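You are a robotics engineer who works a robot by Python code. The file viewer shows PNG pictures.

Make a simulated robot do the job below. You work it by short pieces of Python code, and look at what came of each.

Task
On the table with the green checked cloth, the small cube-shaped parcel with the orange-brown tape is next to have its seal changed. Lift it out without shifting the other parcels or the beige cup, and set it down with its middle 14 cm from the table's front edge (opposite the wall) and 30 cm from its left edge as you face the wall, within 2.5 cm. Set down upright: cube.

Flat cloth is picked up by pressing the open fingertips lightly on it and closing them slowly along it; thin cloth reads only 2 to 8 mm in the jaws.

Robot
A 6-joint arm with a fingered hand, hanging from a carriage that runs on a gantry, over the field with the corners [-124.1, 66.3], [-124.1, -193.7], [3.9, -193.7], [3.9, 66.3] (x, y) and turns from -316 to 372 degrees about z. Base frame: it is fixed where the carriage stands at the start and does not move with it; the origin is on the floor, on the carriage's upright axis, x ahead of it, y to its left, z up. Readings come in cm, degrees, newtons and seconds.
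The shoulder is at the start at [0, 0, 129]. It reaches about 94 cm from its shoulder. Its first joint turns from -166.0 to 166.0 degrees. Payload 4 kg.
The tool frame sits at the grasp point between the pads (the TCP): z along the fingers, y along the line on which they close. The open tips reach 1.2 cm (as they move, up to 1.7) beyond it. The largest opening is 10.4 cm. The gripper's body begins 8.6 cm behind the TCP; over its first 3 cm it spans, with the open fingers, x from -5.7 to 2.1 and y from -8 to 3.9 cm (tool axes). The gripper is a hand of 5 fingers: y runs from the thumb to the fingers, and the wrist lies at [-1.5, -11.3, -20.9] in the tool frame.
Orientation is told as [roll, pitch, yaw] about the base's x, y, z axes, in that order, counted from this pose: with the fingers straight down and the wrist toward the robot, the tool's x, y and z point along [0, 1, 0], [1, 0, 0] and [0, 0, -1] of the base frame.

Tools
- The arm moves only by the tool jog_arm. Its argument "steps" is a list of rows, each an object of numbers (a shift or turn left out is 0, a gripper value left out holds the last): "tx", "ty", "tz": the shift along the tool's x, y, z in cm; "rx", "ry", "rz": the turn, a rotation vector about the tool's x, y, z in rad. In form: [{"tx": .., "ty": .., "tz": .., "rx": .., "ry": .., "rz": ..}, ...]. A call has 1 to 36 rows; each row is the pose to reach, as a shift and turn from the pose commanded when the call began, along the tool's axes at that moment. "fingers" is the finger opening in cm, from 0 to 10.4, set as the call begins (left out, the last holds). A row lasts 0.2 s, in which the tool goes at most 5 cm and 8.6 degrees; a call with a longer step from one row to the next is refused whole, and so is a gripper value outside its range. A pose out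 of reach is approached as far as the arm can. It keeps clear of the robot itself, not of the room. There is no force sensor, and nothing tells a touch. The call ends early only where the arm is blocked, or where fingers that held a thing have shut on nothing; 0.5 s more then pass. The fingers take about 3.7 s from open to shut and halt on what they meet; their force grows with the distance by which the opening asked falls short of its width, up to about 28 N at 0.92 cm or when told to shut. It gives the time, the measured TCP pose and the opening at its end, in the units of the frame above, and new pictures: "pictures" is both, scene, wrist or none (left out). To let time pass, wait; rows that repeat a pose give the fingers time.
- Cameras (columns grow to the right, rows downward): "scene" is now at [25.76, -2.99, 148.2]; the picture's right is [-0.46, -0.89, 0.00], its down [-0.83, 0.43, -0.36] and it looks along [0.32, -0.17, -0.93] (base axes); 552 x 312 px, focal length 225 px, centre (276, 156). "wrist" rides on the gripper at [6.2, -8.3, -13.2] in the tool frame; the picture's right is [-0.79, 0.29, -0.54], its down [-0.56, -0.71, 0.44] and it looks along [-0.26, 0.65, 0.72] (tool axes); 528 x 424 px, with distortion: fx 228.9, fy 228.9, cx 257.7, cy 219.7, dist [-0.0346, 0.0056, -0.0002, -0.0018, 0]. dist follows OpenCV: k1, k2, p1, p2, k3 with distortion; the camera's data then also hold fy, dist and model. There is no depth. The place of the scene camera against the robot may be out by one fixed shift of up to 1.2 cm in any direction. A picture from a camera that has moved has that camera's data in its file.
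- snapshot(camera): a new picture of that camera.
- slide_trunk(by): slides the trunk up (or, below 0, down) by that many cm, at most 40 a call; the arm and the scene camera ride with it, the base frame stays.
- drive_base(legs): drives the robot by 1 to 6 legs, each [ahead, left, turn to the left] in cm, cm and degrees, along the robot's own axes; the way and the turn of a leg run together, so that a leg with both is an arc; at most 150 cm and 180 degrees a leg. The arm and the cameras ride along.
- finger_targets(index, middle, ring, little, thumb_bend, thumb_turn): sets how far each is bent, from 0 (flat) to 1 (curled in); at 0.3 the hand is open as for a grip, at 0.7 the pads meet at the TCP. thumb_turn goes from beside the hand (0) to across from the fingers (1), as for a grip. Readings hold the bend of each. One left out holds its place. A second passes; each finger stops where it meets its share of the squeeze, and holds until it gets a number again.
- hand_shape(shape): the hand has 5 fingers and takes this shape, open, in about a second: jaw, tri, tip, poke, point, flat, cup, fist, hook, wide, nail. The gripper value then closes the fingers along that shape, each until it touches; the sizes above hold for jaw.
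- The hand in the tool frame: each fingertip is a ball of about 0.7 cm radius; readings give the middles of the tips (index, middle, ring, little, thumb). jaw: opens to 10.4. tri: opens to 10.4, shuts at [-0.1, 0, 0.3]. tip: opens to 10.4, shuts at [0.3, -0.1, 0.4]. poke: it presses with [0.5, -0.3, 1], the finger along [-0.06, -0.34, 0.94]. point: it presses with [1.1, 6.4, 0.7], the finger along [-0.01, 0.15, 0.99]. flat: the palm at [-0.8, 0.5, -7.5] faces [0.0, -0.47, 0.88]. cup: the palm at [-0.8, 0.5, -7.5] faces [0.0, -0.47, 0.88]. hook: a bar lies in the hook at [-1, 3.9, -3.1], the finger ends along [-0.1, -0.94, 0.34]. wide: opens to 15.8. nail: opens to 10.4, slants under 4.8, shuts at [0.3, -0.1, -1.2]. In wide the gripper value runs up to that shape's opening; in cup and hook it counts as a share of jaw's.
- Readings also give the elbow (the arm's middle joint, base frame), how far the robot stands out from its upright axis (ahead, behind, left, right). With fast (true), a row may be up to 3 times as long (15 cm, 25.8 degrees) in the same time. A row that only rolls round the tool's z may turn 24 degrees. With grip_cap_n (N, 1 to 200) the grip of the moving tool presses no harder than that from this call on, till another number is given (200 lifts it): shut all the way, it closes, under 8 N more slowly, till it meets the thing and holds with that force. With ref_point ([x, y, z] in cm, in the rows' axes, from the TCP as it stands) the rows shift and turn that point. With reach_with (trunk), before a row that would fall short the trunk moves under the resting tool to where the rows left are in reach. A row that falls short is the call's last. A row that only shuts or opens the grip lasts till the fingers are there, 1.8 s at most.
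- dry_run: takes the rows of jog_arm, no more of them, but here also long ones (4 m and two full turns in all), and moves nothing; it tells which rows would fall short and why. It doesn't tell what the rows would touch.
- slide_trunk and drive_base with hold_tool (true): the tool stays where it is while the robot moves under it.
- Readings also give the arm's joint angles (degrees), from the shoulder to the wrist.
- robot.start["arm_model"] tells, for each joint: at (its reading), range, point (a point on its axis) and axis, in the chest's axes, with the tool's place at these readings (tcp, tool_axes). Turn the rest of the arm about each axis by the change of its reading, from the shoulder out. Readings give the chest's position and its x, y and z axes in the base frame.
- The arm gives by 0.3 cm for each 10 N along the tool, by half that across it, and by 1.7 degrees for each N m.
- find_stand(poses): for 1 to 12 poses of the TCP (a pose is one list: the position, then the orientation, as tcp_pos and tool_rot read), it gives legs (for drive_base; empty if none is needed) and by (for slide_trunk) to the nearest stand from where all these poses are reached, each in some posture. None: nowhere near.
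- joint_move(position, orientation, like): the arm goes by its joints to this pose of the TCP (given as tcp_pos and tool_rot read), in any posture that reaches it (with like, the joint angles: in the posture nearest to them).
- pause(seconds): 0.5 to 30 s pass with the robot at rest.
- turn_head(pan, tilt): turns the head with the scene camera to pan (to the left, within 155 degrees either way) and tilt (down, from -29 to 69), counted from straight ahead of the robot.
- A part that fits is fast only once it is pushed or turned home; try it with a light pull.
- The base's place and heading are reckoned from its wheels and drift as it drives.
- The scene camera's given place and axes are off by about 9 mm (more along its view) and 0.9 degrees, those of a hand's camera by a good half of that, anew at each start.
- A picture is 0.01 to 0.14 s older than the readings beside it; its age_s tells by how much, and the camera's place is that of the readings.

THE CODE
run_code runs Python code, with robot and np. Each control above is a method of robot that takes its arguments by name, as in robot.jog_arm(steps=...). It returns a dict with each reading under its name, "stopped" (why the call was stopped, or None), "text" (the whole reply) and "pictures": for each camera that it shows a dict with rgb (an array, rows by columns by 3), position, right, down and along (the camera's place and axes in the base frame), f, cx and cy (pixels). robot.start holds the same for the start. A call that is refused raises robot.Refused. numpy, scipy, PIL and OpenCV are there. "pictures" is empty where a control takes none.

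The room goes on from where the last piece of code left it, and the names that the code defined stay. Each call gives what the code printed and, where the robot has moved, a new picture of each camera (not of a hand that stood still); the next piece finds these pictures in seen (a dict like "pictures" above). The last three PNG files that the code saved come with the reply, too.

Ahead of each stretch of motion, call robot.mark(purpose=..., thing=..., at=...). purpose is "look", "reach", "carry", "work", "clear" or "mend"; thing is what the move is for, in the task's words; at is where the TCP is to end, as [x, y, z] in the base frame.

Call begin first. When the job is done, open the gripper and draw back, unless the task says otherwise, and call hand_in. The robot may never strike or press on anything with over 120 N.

Request:
begin()

```text
The code runs in /workdir/runs/start0.
t: 0.0
tcp_pos: [43.17, 19.37, 79.72]
tool_rot: [0.1, 0.0, 0.0]
grip_width: 10.36
shape: jaw
bend: [0.3, 0.3, 0.3, 0.3, 0.3, 0.98]
fingertips: [[1.12, 5.84, 0.37], [-1.0, 5.94, 0.48], [-3.1, 6.02, 0.03], [-5.45, 5.46, -1.81], [0.0, -5.92, 0.23]]
joint angles: [-41.5, 11.2, 0.0, 104.9, 82.4, -66.3, -46.5]
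elbow: [8.58, 7.37, 93.1]
trunk travel left (down, up): [-24.0, 35.8]
robot x, y, heading: [-0.05, 0.26, -0.1]
stands out: [50.8, 10.0, 29.3, 10.0]
chest position: [0.14, -0.01, 128.96]
chest axes: [[1.0, 0.0, 0.0], [0.0, 1.0, 0.0], [0.0, 0.0, 1.0]]
head pan, tilt: [-27.4, 68.8]
at 0 s; pictures: scene, wrist
```

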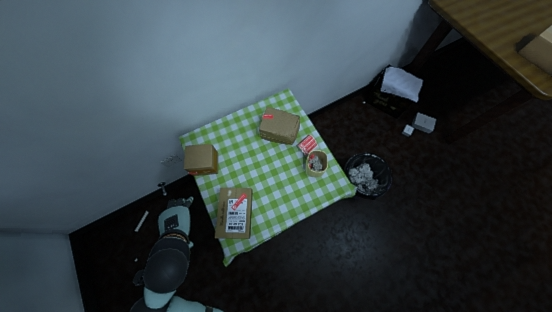

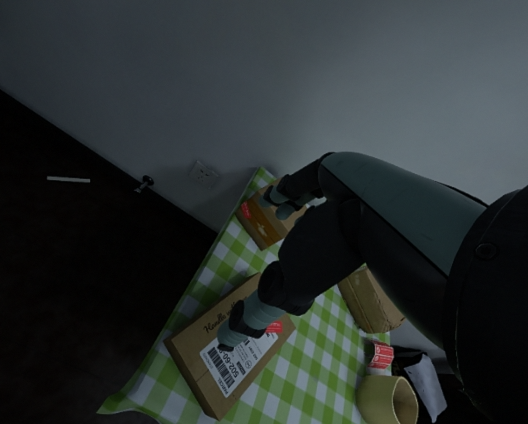

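```python
from PIL import Image
import cv2
print(robot.start.keys())
P=robot.start['pictures']
for k,v in P.items():
    print(k,{a:b for a,b in v.items() if a!='rgb'})
print(robot.start['arm_model'])
def up(img,box,s,name,g=0.7):
    x0,y0,x1,y1=box
    a=img[y0:y1,x0:x1].astype(np.float32)/255
    a=(a**g*255).astype(np.uint8)
    a=cv2.resize(a,None,fx=s,fy=s,interpolation=cv2.INTER_CUBIC)
    Image.fromarray(a).save(name)
up(P['scene']['rgb'],(160,70,400,280),5,'s.png')
up(P['wrist']['rgb'],(90,150,460,424),3,'w.png')
```

```text
dict_keys(['stopped', 'text', 't', 'tcp_pos', 'tool_rot', 'grip_width', 'shape', 'bend', 'fingertips', 'joint angles', 'elbow', 'trunk travel left (down, up)', 'robot x, y, heading', 'stands out', 'chest position', 'chest axes', 'head pan, tilt', 'pictures', 'arm_model'])
scene {'position': array([ 25.76,  -2.99, 148.2 ]), 'right': array([-0.4604, -0.8877,  0.    ]), 'down': array([-0.8274,  0.4291, -0.3624]), 'along': array([ 0.3217, -0.1668, -0.932 ]), 'f': 225.3, 'cx': 276.0, 'cy': 156.0, 'age_s': 0.027}
wrist {'position': array([34.89, 25.4 , 93.1 ]), 'right': array([ 0.2893, -0.789 ,  0.5421]), 'down': array([-0.7063, -0.5581, -0.4354]), 'along': array([ 0.6461, -0.2569, -0.7187]), 'f': 228.9, 'cx': 257.7, 'cy': 219.7, 'fy': 228.9, 'dist': array([-0.0346,  0.0056, -0.0002, -0.0018,  0.    ]), 'model': 'radial', 'age_s': 0.039}
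{'at': [-41.47, 11.24, 0.0, 104.87, 82.38, -66.29, -46.47], 'range': [[-164.0, 164.0], [-66.0, 124.0], [0.0, 0.0], [2.0, 147.0], [-84.0, 84.0], [-115.0, 115.0], [-172.0, 172.0]], 'point': [[0.0, 0.0, 10.28], [0.0, 0.0, 0.0], [1.65, 1.46, -11.06], [8.25, 7.29, -36.13], [26.03, 23.01, -28.68], [31.86, 17.82, -28.22], [36.07, 17.82, -33.81]], 'axis': [[0.0, 0.0, -1.0], [0.6622, -0.7493, 0.0], [0.0, 0.0, 0.0], [0.6622, -0.7493, 0.0], [0.3298, 0.2915, -0.8979], [-0.5791, -0.6887, -0.4363], [0.6018, -0.0001, -0.7987]], 'slides': [False, False, False, False, False, False, False], 'tcp': [43.21, 19.32, -49.15], 'tool_axes': [[0.0001, 1.0, 0.0], [1.0, -0.0001, 0.0], [0.0, 0.0, -1.0]]}
at 0 s; pictures: s.png, w.png
```

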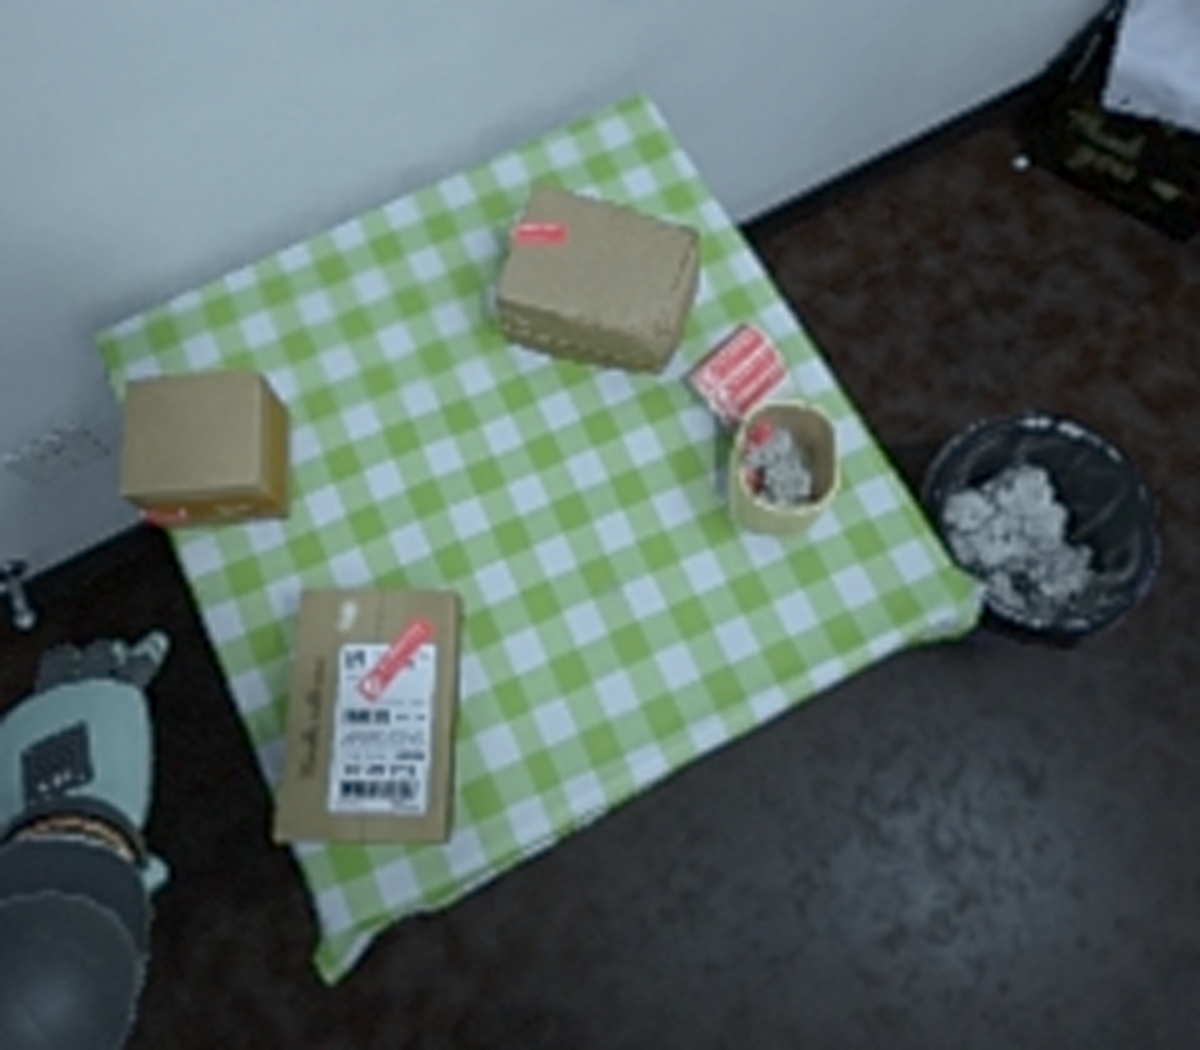

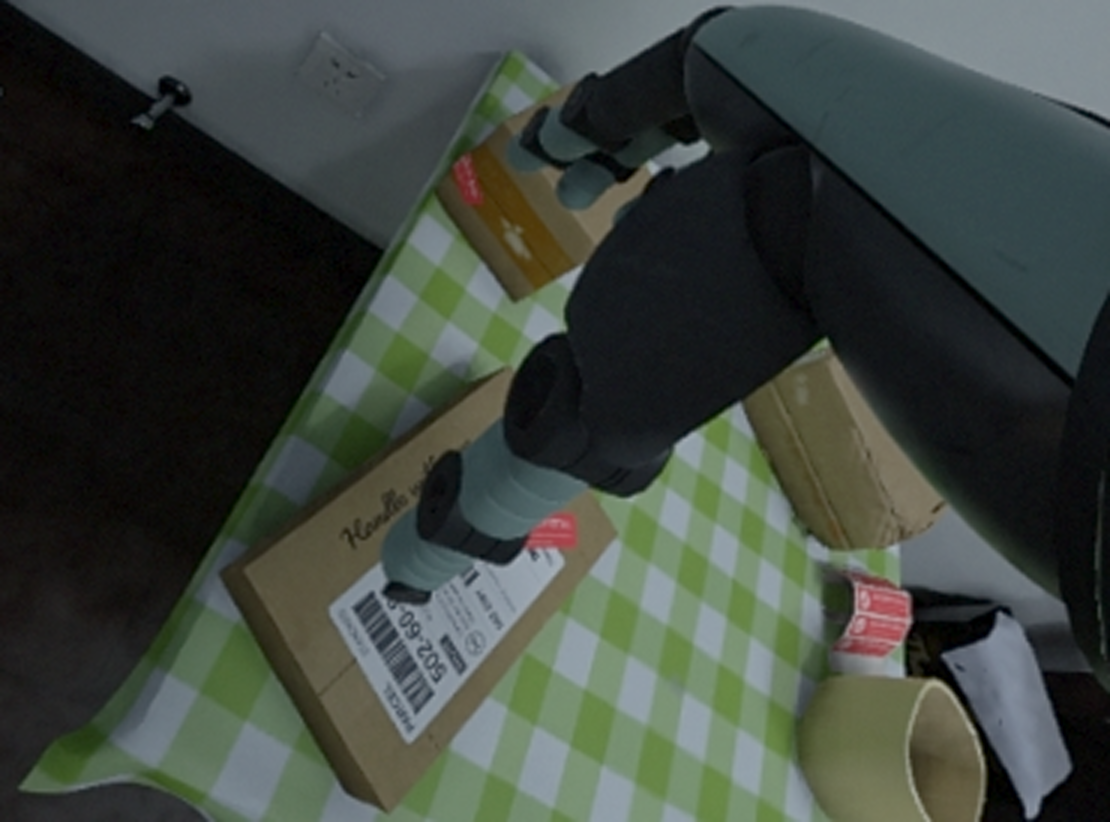

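```python
def ray(c,uv):
    u,v=uv
    if 'dist' in c:
        K=np.array([[c['f'],0,c['cx']],[0,c.get('fy',c['f']),c['cy']],[0,0,1]])
        p=cv2.undistortPoints(np.array([[[u,v]]],float),K,np.array(c['dist'],float))[0,0]
    else:
        p=[(u-c['cx'])/c['f'],(v-c['cy'])/c['f']]
    d=p[0]*np.array(c['right'])+p[1]*np.array(c['down'])+np.array(c['along'])
    return np.array(c['position'],float),d/np.linalg.norm(d)
def proj(c,X):
    X=np.atleast_2d(X)-np.array(c['position'])
    x=X@c['right']/(X@c['along']);y=X@c['down']/(X@c['along'])
    if 'dist' in c:
        k1,k2,p1,p2,k3=c['dist'];r2=x*x+y*y;f=1+k1*r2+k2*r2**2+k3*r2**3
        x,y=x*f+2*p1*x*y+p2*(r2+2*x*x),y*f+p1*(r2+2*y*y)+2*p2*x*y
    return np.c_[c['cx']+c['f']*x,c['cy']+c.get('fy',c['f'])*y]
def tri(*obs):
    A=np.zeros((3,3));b=np.zeros(3);R=[]
    for c,uv in obs:
        o,d=ray(c,uv);M=np.eye(3)-np.outer(d,d);A+=M;b+=M@o;R.append((o,M))
    X=np.linalg.solve(A,b)
    return X.round(2),[round(float(np.linalg.norm(M@(X-o))),2) for o,M in R]
def onz(c,uv,z):
    o,d=ray(c,uv);return o+d*(z-o[2])/d[2]
S0=P['scene'];W0=P['wrist']
s=lambda x,y:(160+x/5-.4,70+y/5-.4)
w=lambda x,y:(90+x/3-.33,150+y/3-.33)
for n,a,b in [('table BL',s(97,338),w(513,52)),('cloth tip FL',s(330,985),w(20,790)),('flat TR top',s(460,592),w(617,533)),('flat BL top',s(274,838),w(240,570)),('flat BR top',s(447,842),w(388,811)),('cube bottom R',s(288,517),w(515,300)),('cube top FL',s(122,494),w(503,122)),('cube red',s(165,516),w(468,180)),('label BL',s(329,810),w(330,610)),('label BR',s(425,815),w(410,742)),('box bottom L',s(503,338),w(742,403))]:
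    print(n,tri((S0,a),(W0,b)))
Ss=[robot.snapshot(camera='scene')['pictures']['scene']['rgb'].astype(float) for i in range(6)]
Ws=[robot.snapshot(camera='wrist')['pictures']['wrist']['rgb'].astype(float) for i in range(6)]
Sm=np.mean(Ss,0);Wm=np.mean(Ws,0)
up(Sm,(170,125,240,190),14,'s.png')
up(Wm,(220,155,330,265),9,'w.png')
```

```text
table BL (array([88.17, 16.16, 52.88]), [0.19, 0.19])
cloth tip FL (array([28.13, 19.84, 42.47]), [0.66, 0.66])
flat TR top (array([50.26, -3.77, 55.81]), [0.63, 0.63])
flat BL top (array([39.51, 17.29, 54.8 ]), [0.61, 0.61])
flat BR top (array([33.07,  5.37, 54.16]), [0.62, 0.62])
cube bottom R (array([64.17,  6.98, 52.19]), [0.46, 0.46])
cube top FL (array([67.47, 16.9 , 63.33]), [0.42, 0.42])
cube red (array([66.98, 15.74, 57.25]), [0.48, 0.48])
label BL (array([39.41, 12.53, 55.67]), [0.69, 0.69])
label BR (array([35.72,  5.99, 55.37]), [0.76, 0.76])
box bottom L (array([ 70.2 , -18.18,  51.96]), [0.69, 0.69])
at 0 s; pictures: s.png, w.png
```

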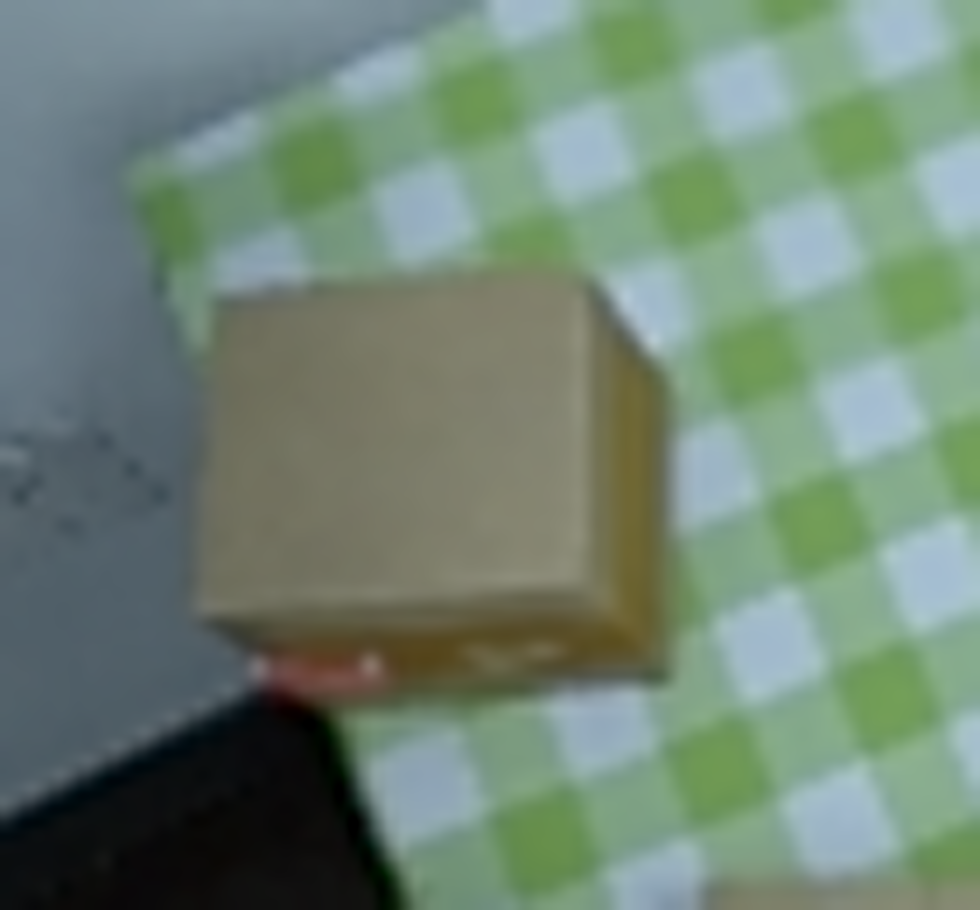

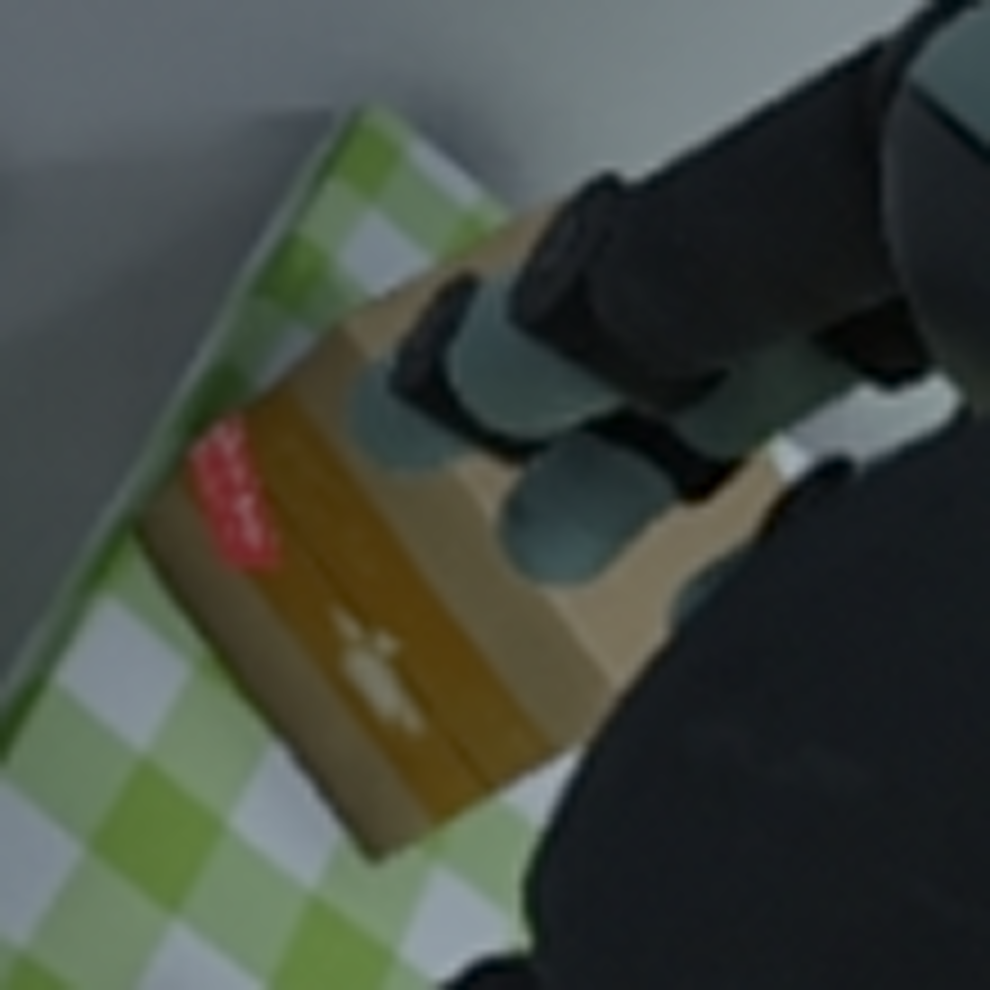

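```python
def rect(c,img,z,x0=20,x1=100,y0=-55,y1=30,k=12,name=None,grid=True):
    xs=np.arange(x1,x0,-1/k);ys=np.arange(y1,y0,-1/k)
    Y,X=np.meshgrid(ys,xs)
    pts=np.c_[X.ravel(),Y.ravel(),np.full(X.size,z)]
    uv=proj(c,pts).astype(np.float32)
    d=(pts-c['position']);cs=d@c['along']/np.linalg.norm(d,axis=1)
    uv[cs<0.45]=-10
    o=cv2.remap(img.astype(np.float32),uv[:,0].reshape(X.shape),uv[:,1].reshape(X.shape),cv2.INTER_CUBIC)
    if name:
        a=(np.clip(o/255,0,1)**0.65*255).astype(np.uint8).copy()
        if grid:
            for x in range(int(np.ceil(x0/10))*10,int(x1),10):
                cv2.line(a,(0,int((x1-x)*k)),(a.shape[1],int((x1-x)*k)),(255,255,0),1);cv2.putText(a,str(x),(2,int((x1-x)*k)-2),0,.5,(255,0,0),1)
            for y in range(int(np.ceil(y0/10))*10,int(y1),10):
                cv2.line(a,(int((y1-y)*k),0),(int((y1-y)*k),a.shape[0]),(255,255,0),1);cv2.putText(a,str(y),(int((y1-y)*k)+2,14),0,.5,(255,0,0),1)
        Image.fromarray(a).save(name)
    return o
rect(S0,Sm,52,name='s.png');rect(W0,Wm,52,name='w.png');
```

```text
at 0 s; pictures: s.png, w.png
```

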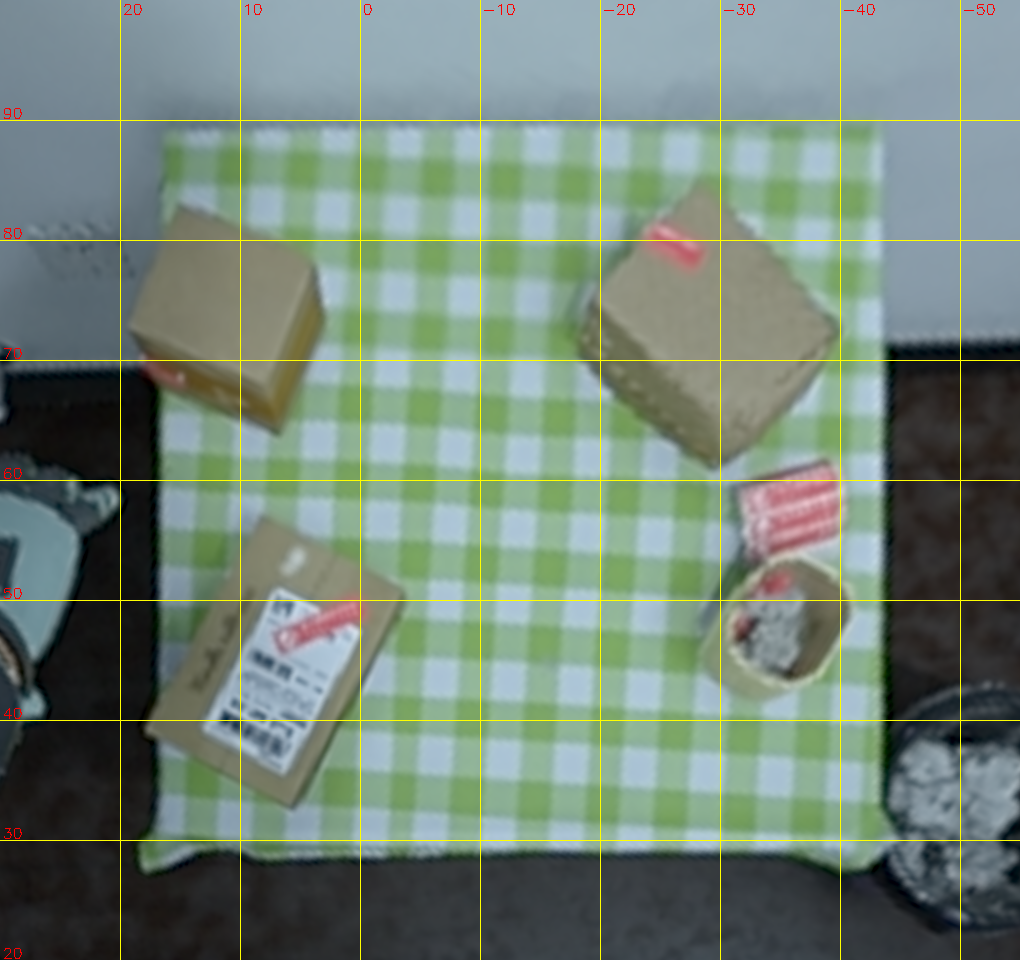

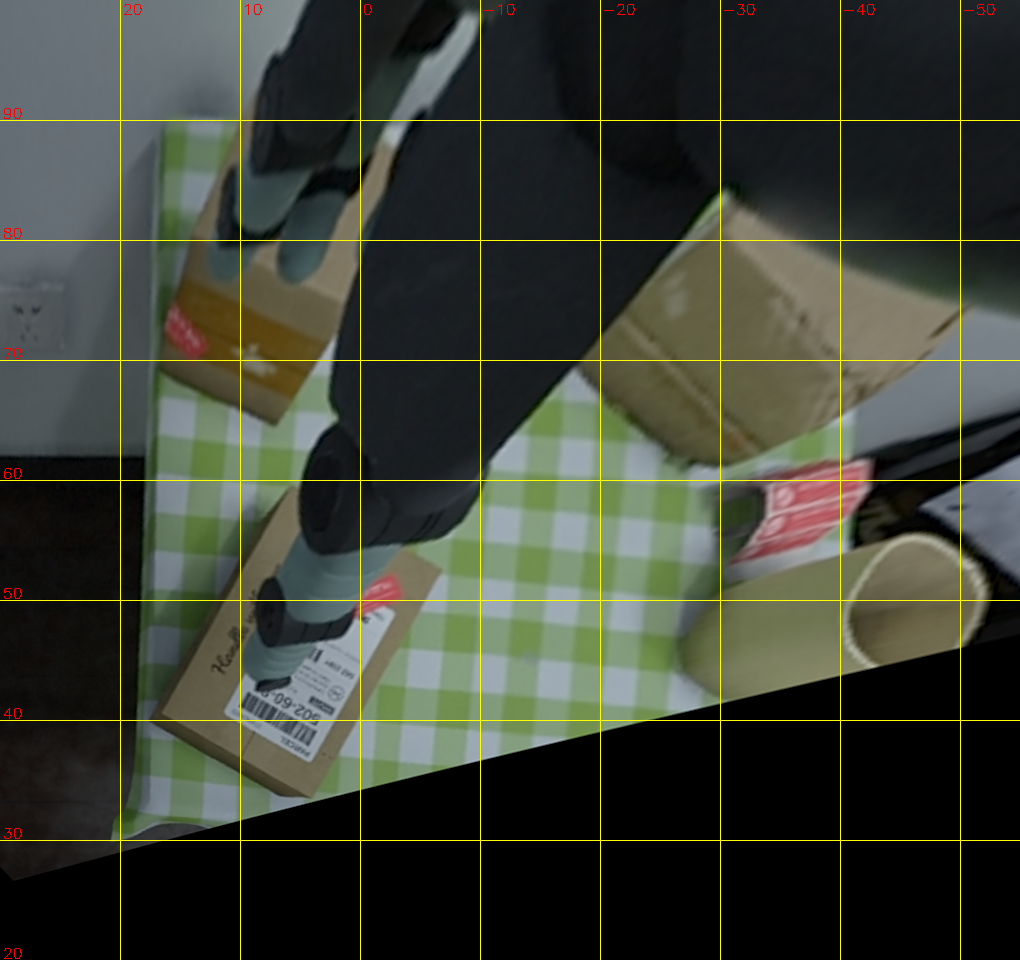

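```python
from scipy.optimize import least_squares
from scipy.spatial.transform import Rotation as Ro, Slerp
from scipy import ndimage as ndi
def whites(c,img,z=52,k=10,thr=0.8):
    o=rect(c,img,z,k=k)
    g=o[...,2]/(o[...,1]+5)
    n=int(3.0*k)
    t=np.arange(-n,n+1)/k
    st=np.clip((1.52-np.abs(t))/0.5+.5,0,1)
    T=(st[:,None]+st[None,:]).astype(np.float32)
    m=cv2.matchTemplate(g.astype(np.float32),T,cv2.TM_CCOEFF_NORMED)
    mx=(m==ndi.maximum_filter(m,31))&(m>thr)
    out=[]
    for r,cc in zip(*np.nonzero(mx)):
        if 0<r<m.shape[0]-1 and 0<cc<m.shape[1]-1:
            dr=(m[r-1,cc]-m[r+1,cc])/(2*(m[r-1,cc]-2*m[r,cc]+m[r+1,cc]));dc=(m[r,cc-1]-m[r,cc+1])/(2*(m[r,cc-1]-2*m[r,cc]+m[r,cc+1]))
            out.append([100-(r+dr+n)/k,30-(cc+dc+n)/k,z,m[r,cc]])
    return np.array(out)
np.set_printoptions(suppress=True,precision=2,linewidth=150)
a=whites(S0,Sm,thr=.88);b=whites(W0,Wm,thr=.85)
print(a);print(b)
```

```text
code4:17: RuntimeWarning: invalid value encountered in scalar divide
  dr=(m[r-1,cc]-m[r+1,cc])/(2*(m[r-1,cc]-2*m[r,cc]+m[r+1,cc]));dc=(m[r,cc-1]-m[r,cc+1])/(2*(m[r,cc-1]-2*m[r,cc]+m[r,cc+1]))
[[ 86.56 -38.18  52.     0.92]
 [ 82.79   7.87  52.     0.92]
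 [ 82.49   2.24  52.     0.96]
 [ 82.12  -3.41  52.     0.96]
 [ 81.84  -9.1   52.     0.96]
 [ 81.58 -14.8   52.     0.96]
 [ 81.24 -20.46  52.     0.9 ]
 [ 80.22 -37.68  52.     0.92]
 [ 75.7   -3.09  52.     0.96]
 [ 75.37  -8.8   52.     0.96]
 [ 75.08 -14.4   52.     0.95]
 [ 69.35  -2.64  52.     0.96]
 [ 68.96  -8.36  52.     0.96]
 [ 68.56 -13.9   52.     0.96]
 [ 63.33   3.46  52.     0.96]
 [ 63.08  -2.25  52.     0.96]
 [ 62.66  -7.91  52.     0.96]
 [ 62.16 -13.58  52.     0.96]
 [ 61.93 -19.27  52.     0.97]
 [ 61.64 -24.92  52.     0.93]
 [ 57.33   9.53  52.     0.91]
 [ 56.95   3.8   52.     0.9 ]
 [ 56.68  -1.88  52.     0.97]
 [ 56.38  -7.46  52.     0.96]
 [ 55.97 -13.16  52.     0.97]
 [ 55.62 -18.9   52.     0.96]
 [ 55.27 -24.52  52.     0.96]
 [ 49.99  -7.08  52.     0.97]
 [ 49.7  -12.73  52.     0.97]
 [ 49.3  -18.38  52.     0.96]
 [ 48.88 -24.05  52.     0.96]
 [ 43.51  -6.7   52.     0.96]
 [ 43.27 -12.33  52.     0.96]
 [ 42.97 -17.89  52.     0.95]
 [ 42.51 -23.6   52.     0.96]
 [ 41.92 -29.2   52.     0.89]
 [ 41.35 -40.59  52.     0.91]
 [ 37.43  -1.21  52.     0.96]
 [ 37.08  -6.27  52.     0.97]
 [ 36.74 -11.91  52.     0.96]
 [ 36.4  -17.55  52.     0.96]
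 [ 36.04 -23.21  52.     0.96]
 [ 35.67 -28.88  52.     0.96]
 [ 35.31 -34.59  52.     0.96]
 [ 34.92 -40.32  52.     0.96]
 [ 31.77  10.38  52.     0.92]
 [ 31.07  -0.89  52.     0.89]
 [ 30.89  -5.8   52.     0.89]]
[[ 64.34   9.73  52.     0.88]
 [ 61.89 -17.99  52.     0.97]
 [ 61.42 -23.4   52.     0.91]
 [ 58.42  10.26  52.     0.92]
 [ 56.17 -12.04  52.     0.92]
 [ 55.74 -17.44  52.     0.96]
 [ 55.21 -22.84  52.     0.96]
 [ 54.7  -28.02  52.     0.86]
 [ 50.14 -11.34  52.     0.97]
 [ 49.59 -16.77  52.     0.96]
 [ 49.   -22.18  52.     0.96]
 [ 44.25  -5.34  52.     0.94]
 [ 43.88 -10.76  52.     0.97]
 [ 43.42 -16.11  52.     0.95]
 [ 42.95 -21.58  52.     0.95]
 [ 24.3   17.7   52.     1.  ]
 [ 24.3   17.5   52.     1.  ]
 [ 24.3   17.2   52.     1.  ]
 [ 24.3   16.9   52.     1.  ]
 [ 24.3   16.7   52.     1.  ]
 [ 24.3   16.4   52.     1.  ]
 [ 24.3   16.2   52.     1.  ]
 [ 24.3   16.    52.     1.  ]
 [ 24.3   15.55  52.     1.  ]
 [ 24.3   15.55  52.     1.  ]
 [ 24.3   15.3   52.     1.  ]
 [ 24.3   15.    52.     1.  ]
 [ 24.3   14.75  52.     1.  ]
 [ 24.3   14.75  52.     1.  ]
 [ 24.29  11.85  52.     1.  ]
 [ 24.29    nan  52.     1.  ]
 [ 24.3   11.75  52.     1.  ]]
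at 0 s; pictures: none, as the robot has not moved
```

```python
def toolR(rot):
    return Ro.from_euler('xyz',rot,degrees=True).as_matrix()@np.array([[0,1,0],[1,0,0],[0,0,-1.]])
def toolrot(R):
    return Ro.from_matrix(R@np.array([[0,1,0],[1,0,0],[0,0,-1.]])).as_euler('xyz',degrees=True)
def corr(c,e):
    R=np.c_[c['right'],c['down'],c['along']]
    R2=R@Ro.from_rotvec(np.radians(e[3:])).as_matrix()
    d={k:v for k,v in c.items()}
    d['position']=np.array(c['position'])+R@e[:3];d['right'],d['down'],d['along']=R2.T
    return d
def idx(p,o=np.array([49.7,-12.73]),A=np.array([[6.37,.34],[-.41,5.66]])):
    return np.round(np.linalg.solve(A,p[:2]-o))
gobs=[]
for p in a:
    if p[3]>.93 and not(p[0]<40 and p[1]>-3): gobs.append(('s',S0,idx(p),proj(S0,p[:3])[0]))
for p in b:
    if p[3]>.9 and p[0]>30: gobs.append(('w',W0,idx(p),proj(W0,p[:3])[0]))
s2=lambda x,y:(170+(x+.5)/14-.5,125+(y+.5)/14-.5)
w2=lambda x,y:(220+(x+.5)/9-.5,155+(y+.5)/9-.5)
# cube corners (sx: -1 front/+1 back, sy: +1 left/-1 right, top)
cobs=[('s',S0,(-1,1,1),s2(195,614)),('s',S0,(-1,-1,1),s2(592,597)),('s',S0,(1,-1,1),s2(590,268)),('s',S0,(1,1,1),s2(218,297)),('s',S0,(-1,-1,0),s2(668,682)),('s',S0,(1,-1,0),s2(668,378)),
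('w',W0,(-1,1,1),w2(338,322)),('w',W0,(-1,1,0),w2(134,524)),('w',W0,(-1,-1,0),w2(372,864))]
pobs=[[('s',S0,s(460,592)),('w',W0,w(617,533))],[('s',S0,s(329,810)),('w',W0,w(330,610))],[('s',S0,s(425,815)),('w',W0,w(410,742))],[('s',S0,s(330,985)),('w',W0,w(20,790))],[('s',S0,s2(122,172)),('w',W0,w2(368,102))]]
def cubept(q,k,z):
    cx,cy,th,d,wd,h=q;t=np.radians(th)
    u=np.array([np.cos(t),np.sin(t),0]);v=np.array([-np.sin(t),np.cos(t),0])
    return np.array([cx,cy,z+h*k[2]])+u*k[0]*d/2+v*k[1]*wd/2
def res(x):
    E={'s':x[:6],'w':x[6:12]};z=x[12];o=x[13:15];A=x[15:19].reshape(2,2);q=x[19:25]
    r=[x[:6]/np.array([.7,.7,1,.55,.55,.55]),x[6:12]/np.array([.3,.3,.4,.3,.3,.3])]
    cache={}
    def C(t,c):
        if id(c) not in cache: cache[id(c)]=corr(c,E[t])
        return cache[id(c)]
    for t,c,ij,uv in gobs: r.append((proj(C(t,c),np.r_[o+A@ij,z])[0]-uv)/.4)
    for t,c,k,uv in cobs: r.append((proj(C(t,c),cubept(q,k,z))[0]-uv)/.7)
    for i,ob in enumerate(pobs):
        for t,c,uv in ob: r.append((proj(C(t,c),x[25+3*i:28+3*i])[0]-uv)/.8)
    return np.concatenate(r)
x0=np.r_[np.zeros(12),52,49.7,-12.7,6.37,.34,-.41,5.66,70,10,-25,10,11,10.5,np.concatenate([tri(*[(c,uv) for t,c,uv in ob])[0] for ob in pobs])]
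f=least_squares(res,x0,loss='soft_l1');x=f.x
sd=np.sqrt(np.diag(np.linalg.inv(f.jac.T@f.jac)))
print(f.cost,len(f.fun));print(x[:25]);print(sd[:25]);print(x[25:].reshape(-1,3))
rect(corr(S0,x[:6]),Sm,x[12],name='s.png');rect(corr(W0,x[6:12]),Wm,x[12],name='w.png');
```

```text
19.61559148650064 146
[ -0.16  -0.82   0.4   -0.09   0.1    1.12  -0.05   0.07  -0.13  -0.17   0.08  -0.85  50.85  50.61 -13.02   6.44   0.48  -0.55   5.73  72.13   9.42
 -24.    10.07  11.2   10.34]
[0.61 0.81 0.94 0.4  0.34 0.65 0.3  0.3  0.42 0.31 0.26 0.56 1.04 0.63 0.79 0.13 0.07 0.07 0.11 0.92 0.5  1.14 0.35 0.28 0.33]
[[50.8  -4.07 56.01]
 [39.8  12.37 56.44]
 [36.24  5.97 56.5 ]
 [28.86 19.49 46.47]
 [91.58 15.95 50.31]]
at 0 s; pictures: s.png, w.png
```

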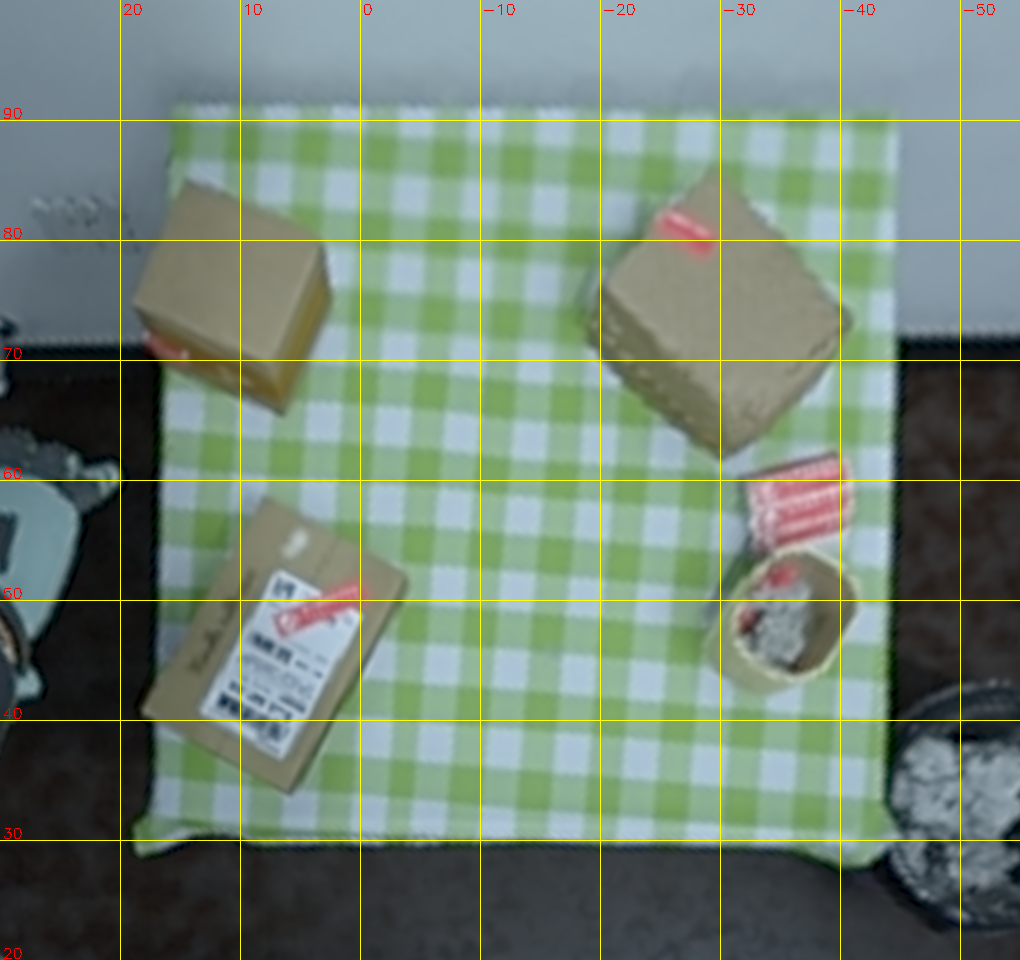

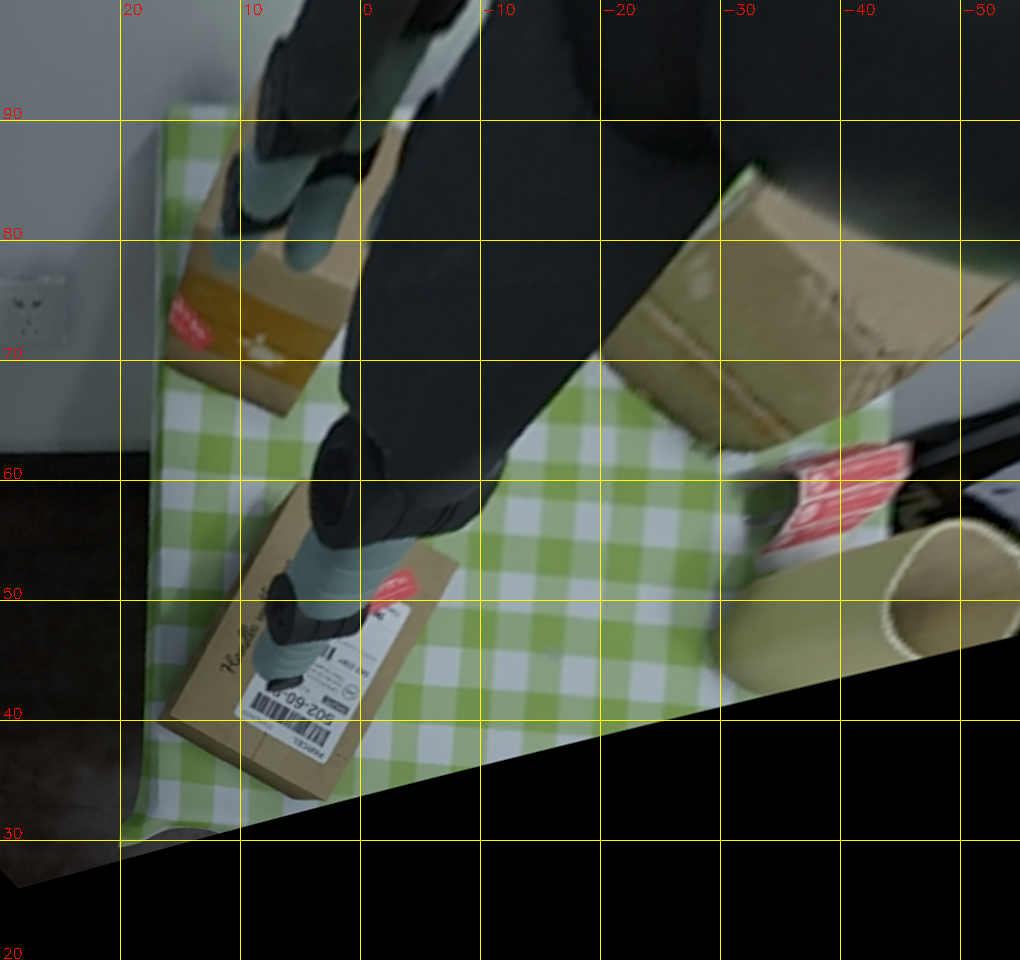

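```python
poses=[[70,10.5,70,0,0,-24],[72.3,9.9,57.5,0,0,-24],[72.3,9.9,68,0,0,-24],[44.5,-13,66,0,0,-24],[44.5,-13,57.5,0,0,-24],[44.5,-13,74,0,0,-24]]
r=robot.find_stand(poses=poses);print(r['text'])
cur_p=np.array(robot.start['tcp_pos']);cur_R=toolR(robot.start['tool_rot'])
def row(p,R,p0=None,R0=None):
    p0=cur_p if p0 is None else p0;R0=cur_R if R0 is None else R0
    t=R0.T@(np.array(p)-p0);rv=Ro.from_matrix(R0.T@R).as_rotvec()
    return dict(zip(['tx','ty','tz','rx','ry','rz'],map(float,np.r_[t,rv])))
r=robot.dry_run(steps=[row(p[:3],toolR(p[3:])) for p in poses]);print(r['text'])
am=robot.start['arm_model']
def fk(q):
    T=np.eye(4);pts=[]
    for i in range(7):
        ax=np.array(am['axis'][i]);p=np.array(am['point'][i]);pts.append((T@np.r_[p,1])[:3])
        if np.linalg.norm(ax)<.5: continue
        R=Ro.from_rotvec(ax/np.linalg.norm(ax)*np.radians(q[i]-am['at'][i])).as_matrix()
        M=np.eye(4);M[:3,:3]=R;M[:3,3]=p-R@p;T=T@M
    return (T@np.r_[am['tcp'],1])[:3],T[:3,:3]@np.array(am['tool_axes']).T,np.array(pts)
J=[0,1,3,4,5,6];lo=np.array(am['range'])[J,0];hi=np.array(am['range'])[J,1]
def ik(p,R,chest,q0):
    def f(v):
        q=np.zeros(7);q[J]=v;a,b,_=fk(q)
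        return np.r_[a+chest-p,30*Ro.from_matrix(b.T@R).as_rotvec()]
    s_=least_squares(f,np.clip(np.array(q0)[J],lo+.01,hi-.01),bounds=(lo,hi));q=np.zeros(7);q[J]=s_.x
    return q,np.linalg.norm(s_.fun)
for dz in [0,-8,-14,-20,-24]:
    q=np.array(am['at']);print('dz',dz)
    for p in [[43.17,19.37,79.72,0,0,0]]+poses:
        q,e=ik(np.array(p[:3]),toolR(p[3:]),np.array([0,0,128.96+dz]),q);print('  ',p,q,round(e,2))
```

```text
legs: [[3.55, 7.49, 0.0]]
by: -20.0
would fall short: row 1, 2, 3, 4 (row 1: the arm is stretched; short by 2.1 cm and 2.0 degrees; another posture of the arm reaches the last pose; with reach_with the robot looks for a place from which the rows are in reach)
fingertips at the last pose, as now bent (base frame): [[50.3, -14.4, 73.9], [49.5, -16.4, 73.8], [48.7, -18.3, 74.2], [47.3, -20.3, 76.0], [39.1, -10.7, 74.0]]
dz 0
   [43.17, 19.37, 79.72, 0, 0, 0] [-41.56  11.11   0.   104.8   82.01 -66.23 -45.99] 0.0
   [70, 10.5, 70, 0, 0, -24] [-16.    52.46   0.    11.04  25.45 -29.58  20.29] 1.68
   [72.3, 9.9, 57.5, 0, 0, -24] [-13.03  44.33   0.    11.92  18.48 -19.11  23.95] 10.0
   [72.3, 9.9, 68, 0, 0, -24] [-14.22  51.42   0.    11.4   22.62 -27.2   20.74] 4.21
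   [44.5, -13, 66, 0, 0, -24] [ 11.82  42.26   0.     2.    10.92 -16.27   7.02] 15.05
   [44.5, -13, 57.5, 0, 0, -24] [13.98 34.44  0.    2.    7.02 -1.82  7.79] 8.61
   [44.5, -13, 74, 0, 0, -24] [  7.    51.89   0.     2.    21.91 -34.81   3.06] 19.87
dz -8
   [43.17, 19.37, 79.72, 0, 0, 0] [-39.34  11.97   0.   112.97  84.   -68.47 -52.8 ] 4.8
   [70, 10.5, 70, 0, 0, -24] [-17.5   47.35   0.    35.94  36.4  -47.79   6.6 ] 0.0
   [72.3, 9.9, 57.5, 0, 0, -24] [-13.92  49.58   0.    11.57  21.48 -25.09  21.67] 5.47
   [72.3, 9.9, 68, 0, 0, -24] [-15.23  57.93   0.    10.55  27.04 -34.41  16.86] 0.72
   [44.5, -13, 66, 0, 0, -24] [ 12.47  -1.52   0.   104.66  17.04 -65.77  -6.37] 0.0
   [44.5, -13, 57.5, 0, 0, -24] [ 14.13  -1.56   0.    89.59   9.45 -51.07   0.53] 0.0
   [44.5, -13, 74, 0, 0, -24] [  4.23   7.42   0.   113.16  68.27 -77.34 -51.76] 0.0
dz -14
   [43.17, 19.37, 79.72, 0, 0, 0] [-37.96  12.73   0.   118.47  84.   -69.76 -55.8 ] 8.48
   [70, 10.5, 70, 0, 0, -24] [-18.53  47.41   0.    47.16  47.06 -56.25  -5.57] 0.0
   [72.3, 9.9, 57.5, 0, 0, -24] [-14.65  54.15   0.    11.09  24.41 -30.29  19.21] 2.57
   [72.3, 9.9, 68, 0, 0, -24] [-16.4   52.43   0.    33.2   36.99 -49.6    4.36] 0.0
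   [44.5, -13, 66, 0, 0, -24] [  7.62   2.44   0.   112.39  41.99 -75.3  -27.83] 0.0
   [44.5, -13, 57.5, 0, 0, -24] [ 13.2   -1.94   0.   100.64  13.68 -61.51  -3.41] 0.0
   [44.5, -13, 74, 0, 0, -24] [ 22.23   6.33   0.   122.67 -27.82 -92.29  29.21] 0.0
dz -20
   [43.17, 19.37, 79.72, 0, 0, 0] [-36.86  14.16   0.   123.11  84.   -70.72 -58.39] 12.09
   [70, 10.5, 70, 0, 0, -24] [-19.47  50.89   0.    52.1   59.28 -61.21 -18.73] 0.0
   [72.3, 9.9, 57.5, 0, 0, -24] [-15.43  59.26   0.    10.32  28.   -35.78  15.98] 0.16
   [72.3, 9.9, 68, 0, 0, -24] [-17.38  53.23   0.    42.91  47.57 -57.39  -7.54] 0.0
   [44.5, -13, 66, 0, 0, -24] [  4.23  11.2    0.   115.72  84.   -78.72 -68.33] 2.02
   [44.5, -13, 57.5, 0, 0, -24] [ 10.54  -0.07   0.   109.65  26.28 -71.56 -14.29] 0.0
   [44.5, -13, 74, 0, 0, -24] [  19.15   11.41    0.    128.13  -13.12 -102.98   16.67] 0.0
dz -24
   [43.17, 19.37, 79.72, 0, 0, 0] [-36.24  15.59   0.   125.6   84.   -71.2  -59.94] 14.46
   [70, 10.5, 70, 0, 0, -24] [-19.96  54.46   0.    53.14  67.71 -63.16 -27.72] 0.0
   [72.3, 9.9, 57.5, 0, 0, -24] [-16.31  52.61   0.    31.9   36.14 -48.69   5.37] 0.0
   [72.3, 9.9, 68, 0, 0, -24] [-17.96  55.67   0.    45.73  55.1  -60.62 -15.63] 0.0
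   [44.5, -13, 66, 0, 0, -24] [  5.25  11.63   0.   119.19  84.   -79.97 -69.69] 4.59
   [44.5, -13, 57.5, 0, 0, -24] [  5.02   5.77   0.   113.15  60.29 -76.98 -44.29] 0.0
   [44.5, -13, 74, 0, 0, -24] [  18.4    16.23    0.    130.68   -9.74 -110.31   13.62] 0.0
at 0 s; pictures: scene, wrist
```

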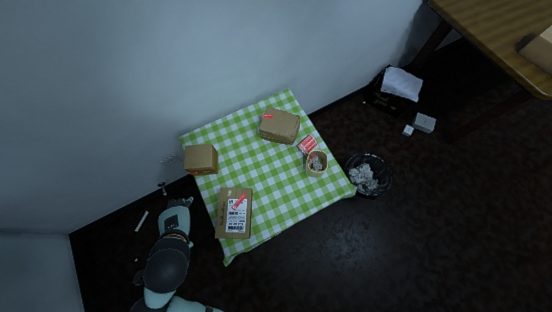

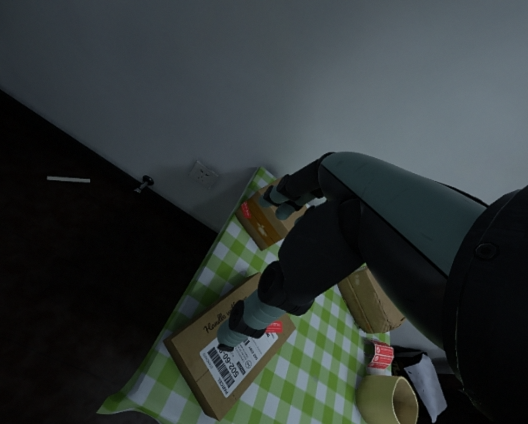

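```python
def path(wps,step=3.5,ang=6.0,nmin=3):
    # smooth path from the commanded pose through waypoints [(p,rot)], eased
    from scipy.interpolate import PchipInterpolator
    Ps=np.array([cur_p]+[np.array(p,float) for p,_ in wps]);Rs=Ro.from_matrix([cur_R]+[toolR(r_) for _,r_ in wps])
    d=np.maximum(np.linalg.norm(np.diff(Ps,axis=0),axis=1)/step,np.degrees((Rs[:-1].inv()*Rs[1:]).magnitude())/ang)
    t=np.r_[0,np.cumsum(d)];n=max(nmin,int(np.ceil(t[-1]*1.3)))
    u=np.arange(1,n+1)/n;u=(.5*u+.5*(3*u*u-2*u**3))*t[-1];u=np.clip(u,0,t[-1])
    return list(zip(PchipInterpolator(t,Ps)(u),Slerp(t,Rs)(u).as_matrix()))
def go(wps,step=3.5,ang=6.0,nmin=3,dry=False,**kw):
    global cur_p,cur_R,last
    pp=path(wps,step,ang,nmin);rows=[row(p,R) for p,R in pp]
    if dry: 
        r=robot.dry_run(steps=rows);print(len(rows),r['text']);return r
    r=robot.jog_arm(steps=rows,**kw);last=r;print(r['text'])
    cur_p,cur_R=pp[-1]
    if r['stopped']: cur_p=np.array(r['tcp_pos']);cur_R=toolR(r['tool_rot'])
    return r
wp=[([71.6,10.1,81],[0,0,-24])]
d=go(wp,dry=True)
print({k:v for k,v in d.items() if k not in('text','pictures')})
if 'row' not in d['text'].split('\n')[0].replace('no row',''):
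    robot.mark(purpose='reach',thing='small cube-shaped parcel with the orange-brown tape',at=[72,9.9,58])
    r=robot.hand_shape(shape='wide');print(r['text'])
    r1=go(wp,pictures='both')
```

```text
12 every row is in reach
fingertips at the last pose, as now bent (base frame): [[77.4, 8.7, 80.8], [76.6, 6.7, 80.7], [75.8, 4.8, 81.2], [74.4, 2.8, 83.0], [66.2, 12.4, 80.9]]
{'stopped': None, 'every row is in reach': '', 'fingertips at the last pose, as now bent (base frame)': [[77.4, 8.7, 80.8], [76.6, 6.7, 80.7], [75.8, 4.8, 81.2], [74.4, 2.8, 83.0], [66.2, 12.4, 80.9]]}
at 0 s; pictures: scene, wrist
```

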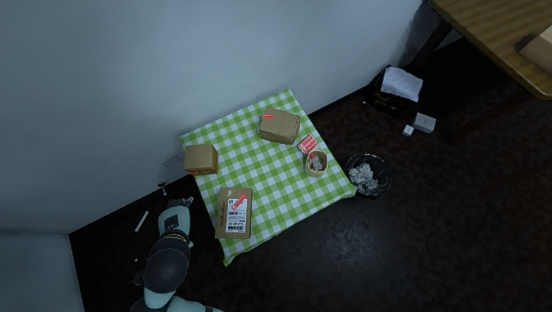

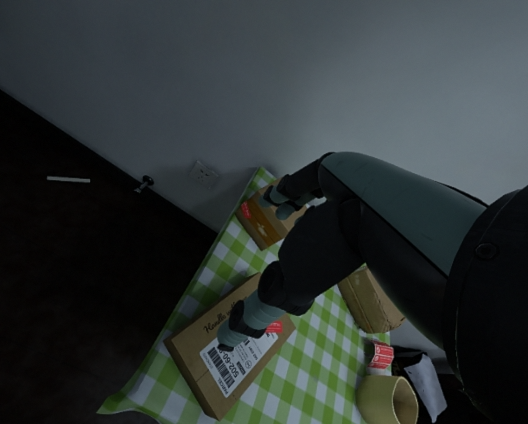

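```python
robot.mark(purpose='reach',thing='small cube-shaped parcel with the orange-brown tape',at=[72,9.9,58])
r=robot.hand_shape(shape='wide');print(r['fingertips'],r['grip_width'])
r1=go(wp,pictures='both')
def still(cam,n=5):
    L=[robot.snapshot(camera=cam)['pictures'][cam] for i in range(n)]
    c=dict(L[-1]);c['m']=np.mean([l['rgb'].astype(float) for l in L],0);return c
W1=still('wrist');S1=still('scene')
up(W1['m'],(0,0,528,424),2,'w.png');rect(corr(W1,x[6:12]),W1['m'],x[12],name='r.png');
```

```text
[[1.38, 8.37, -1.61], [-0.91, 8.44, -1.42], [-3.4, 8.38, -1.73], [-5.91, 7.28, -3.45], [0.0, -8.41, -1.46]] 15.59
t: 3.9
tcp_pos: [71.73, 10.15, 81.26]
tool_rot: [-0.1, 0.0, -24.1]
grip_width: 15.75
shape: wide
bend: [0.12, 0.14, 0.11, 0.0, 0.0, 0.96]
fingertips: [[1.38, 8.5, -1.73], [-1.03, 8.59, -1.6], [-3.38, 8.62, -1.91], [-5.95, 7.62, -3.71], [-0.05, -8.5, -1.41]]
joint angles: [-16.9, 50.8, 0.0, 35.1, 37.9, -49.8, 4.0]
elbow: [29.98, 9.08, 108.28]
joints allow a turn about the tool's z of: [10.0, -60.0]
trunk travel left (down, up): [-24.0, 35.8]
robot x, y, heading: [-0.05, 0.26, -0.1]
stands out: [81.0, 9.5, 21.7, 9.6]
chest position: [0.14, -0.01, 128.96]
chest axes: [[1.0, 0.0, 0.0001], [0.0, 1.0, 0.0], [-0.0001, 0.0, 1.0]]
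head pan, tilt: [-27.4, 68.8]
at 4 s; pictures: scene, wrist, w.png, r.png
```

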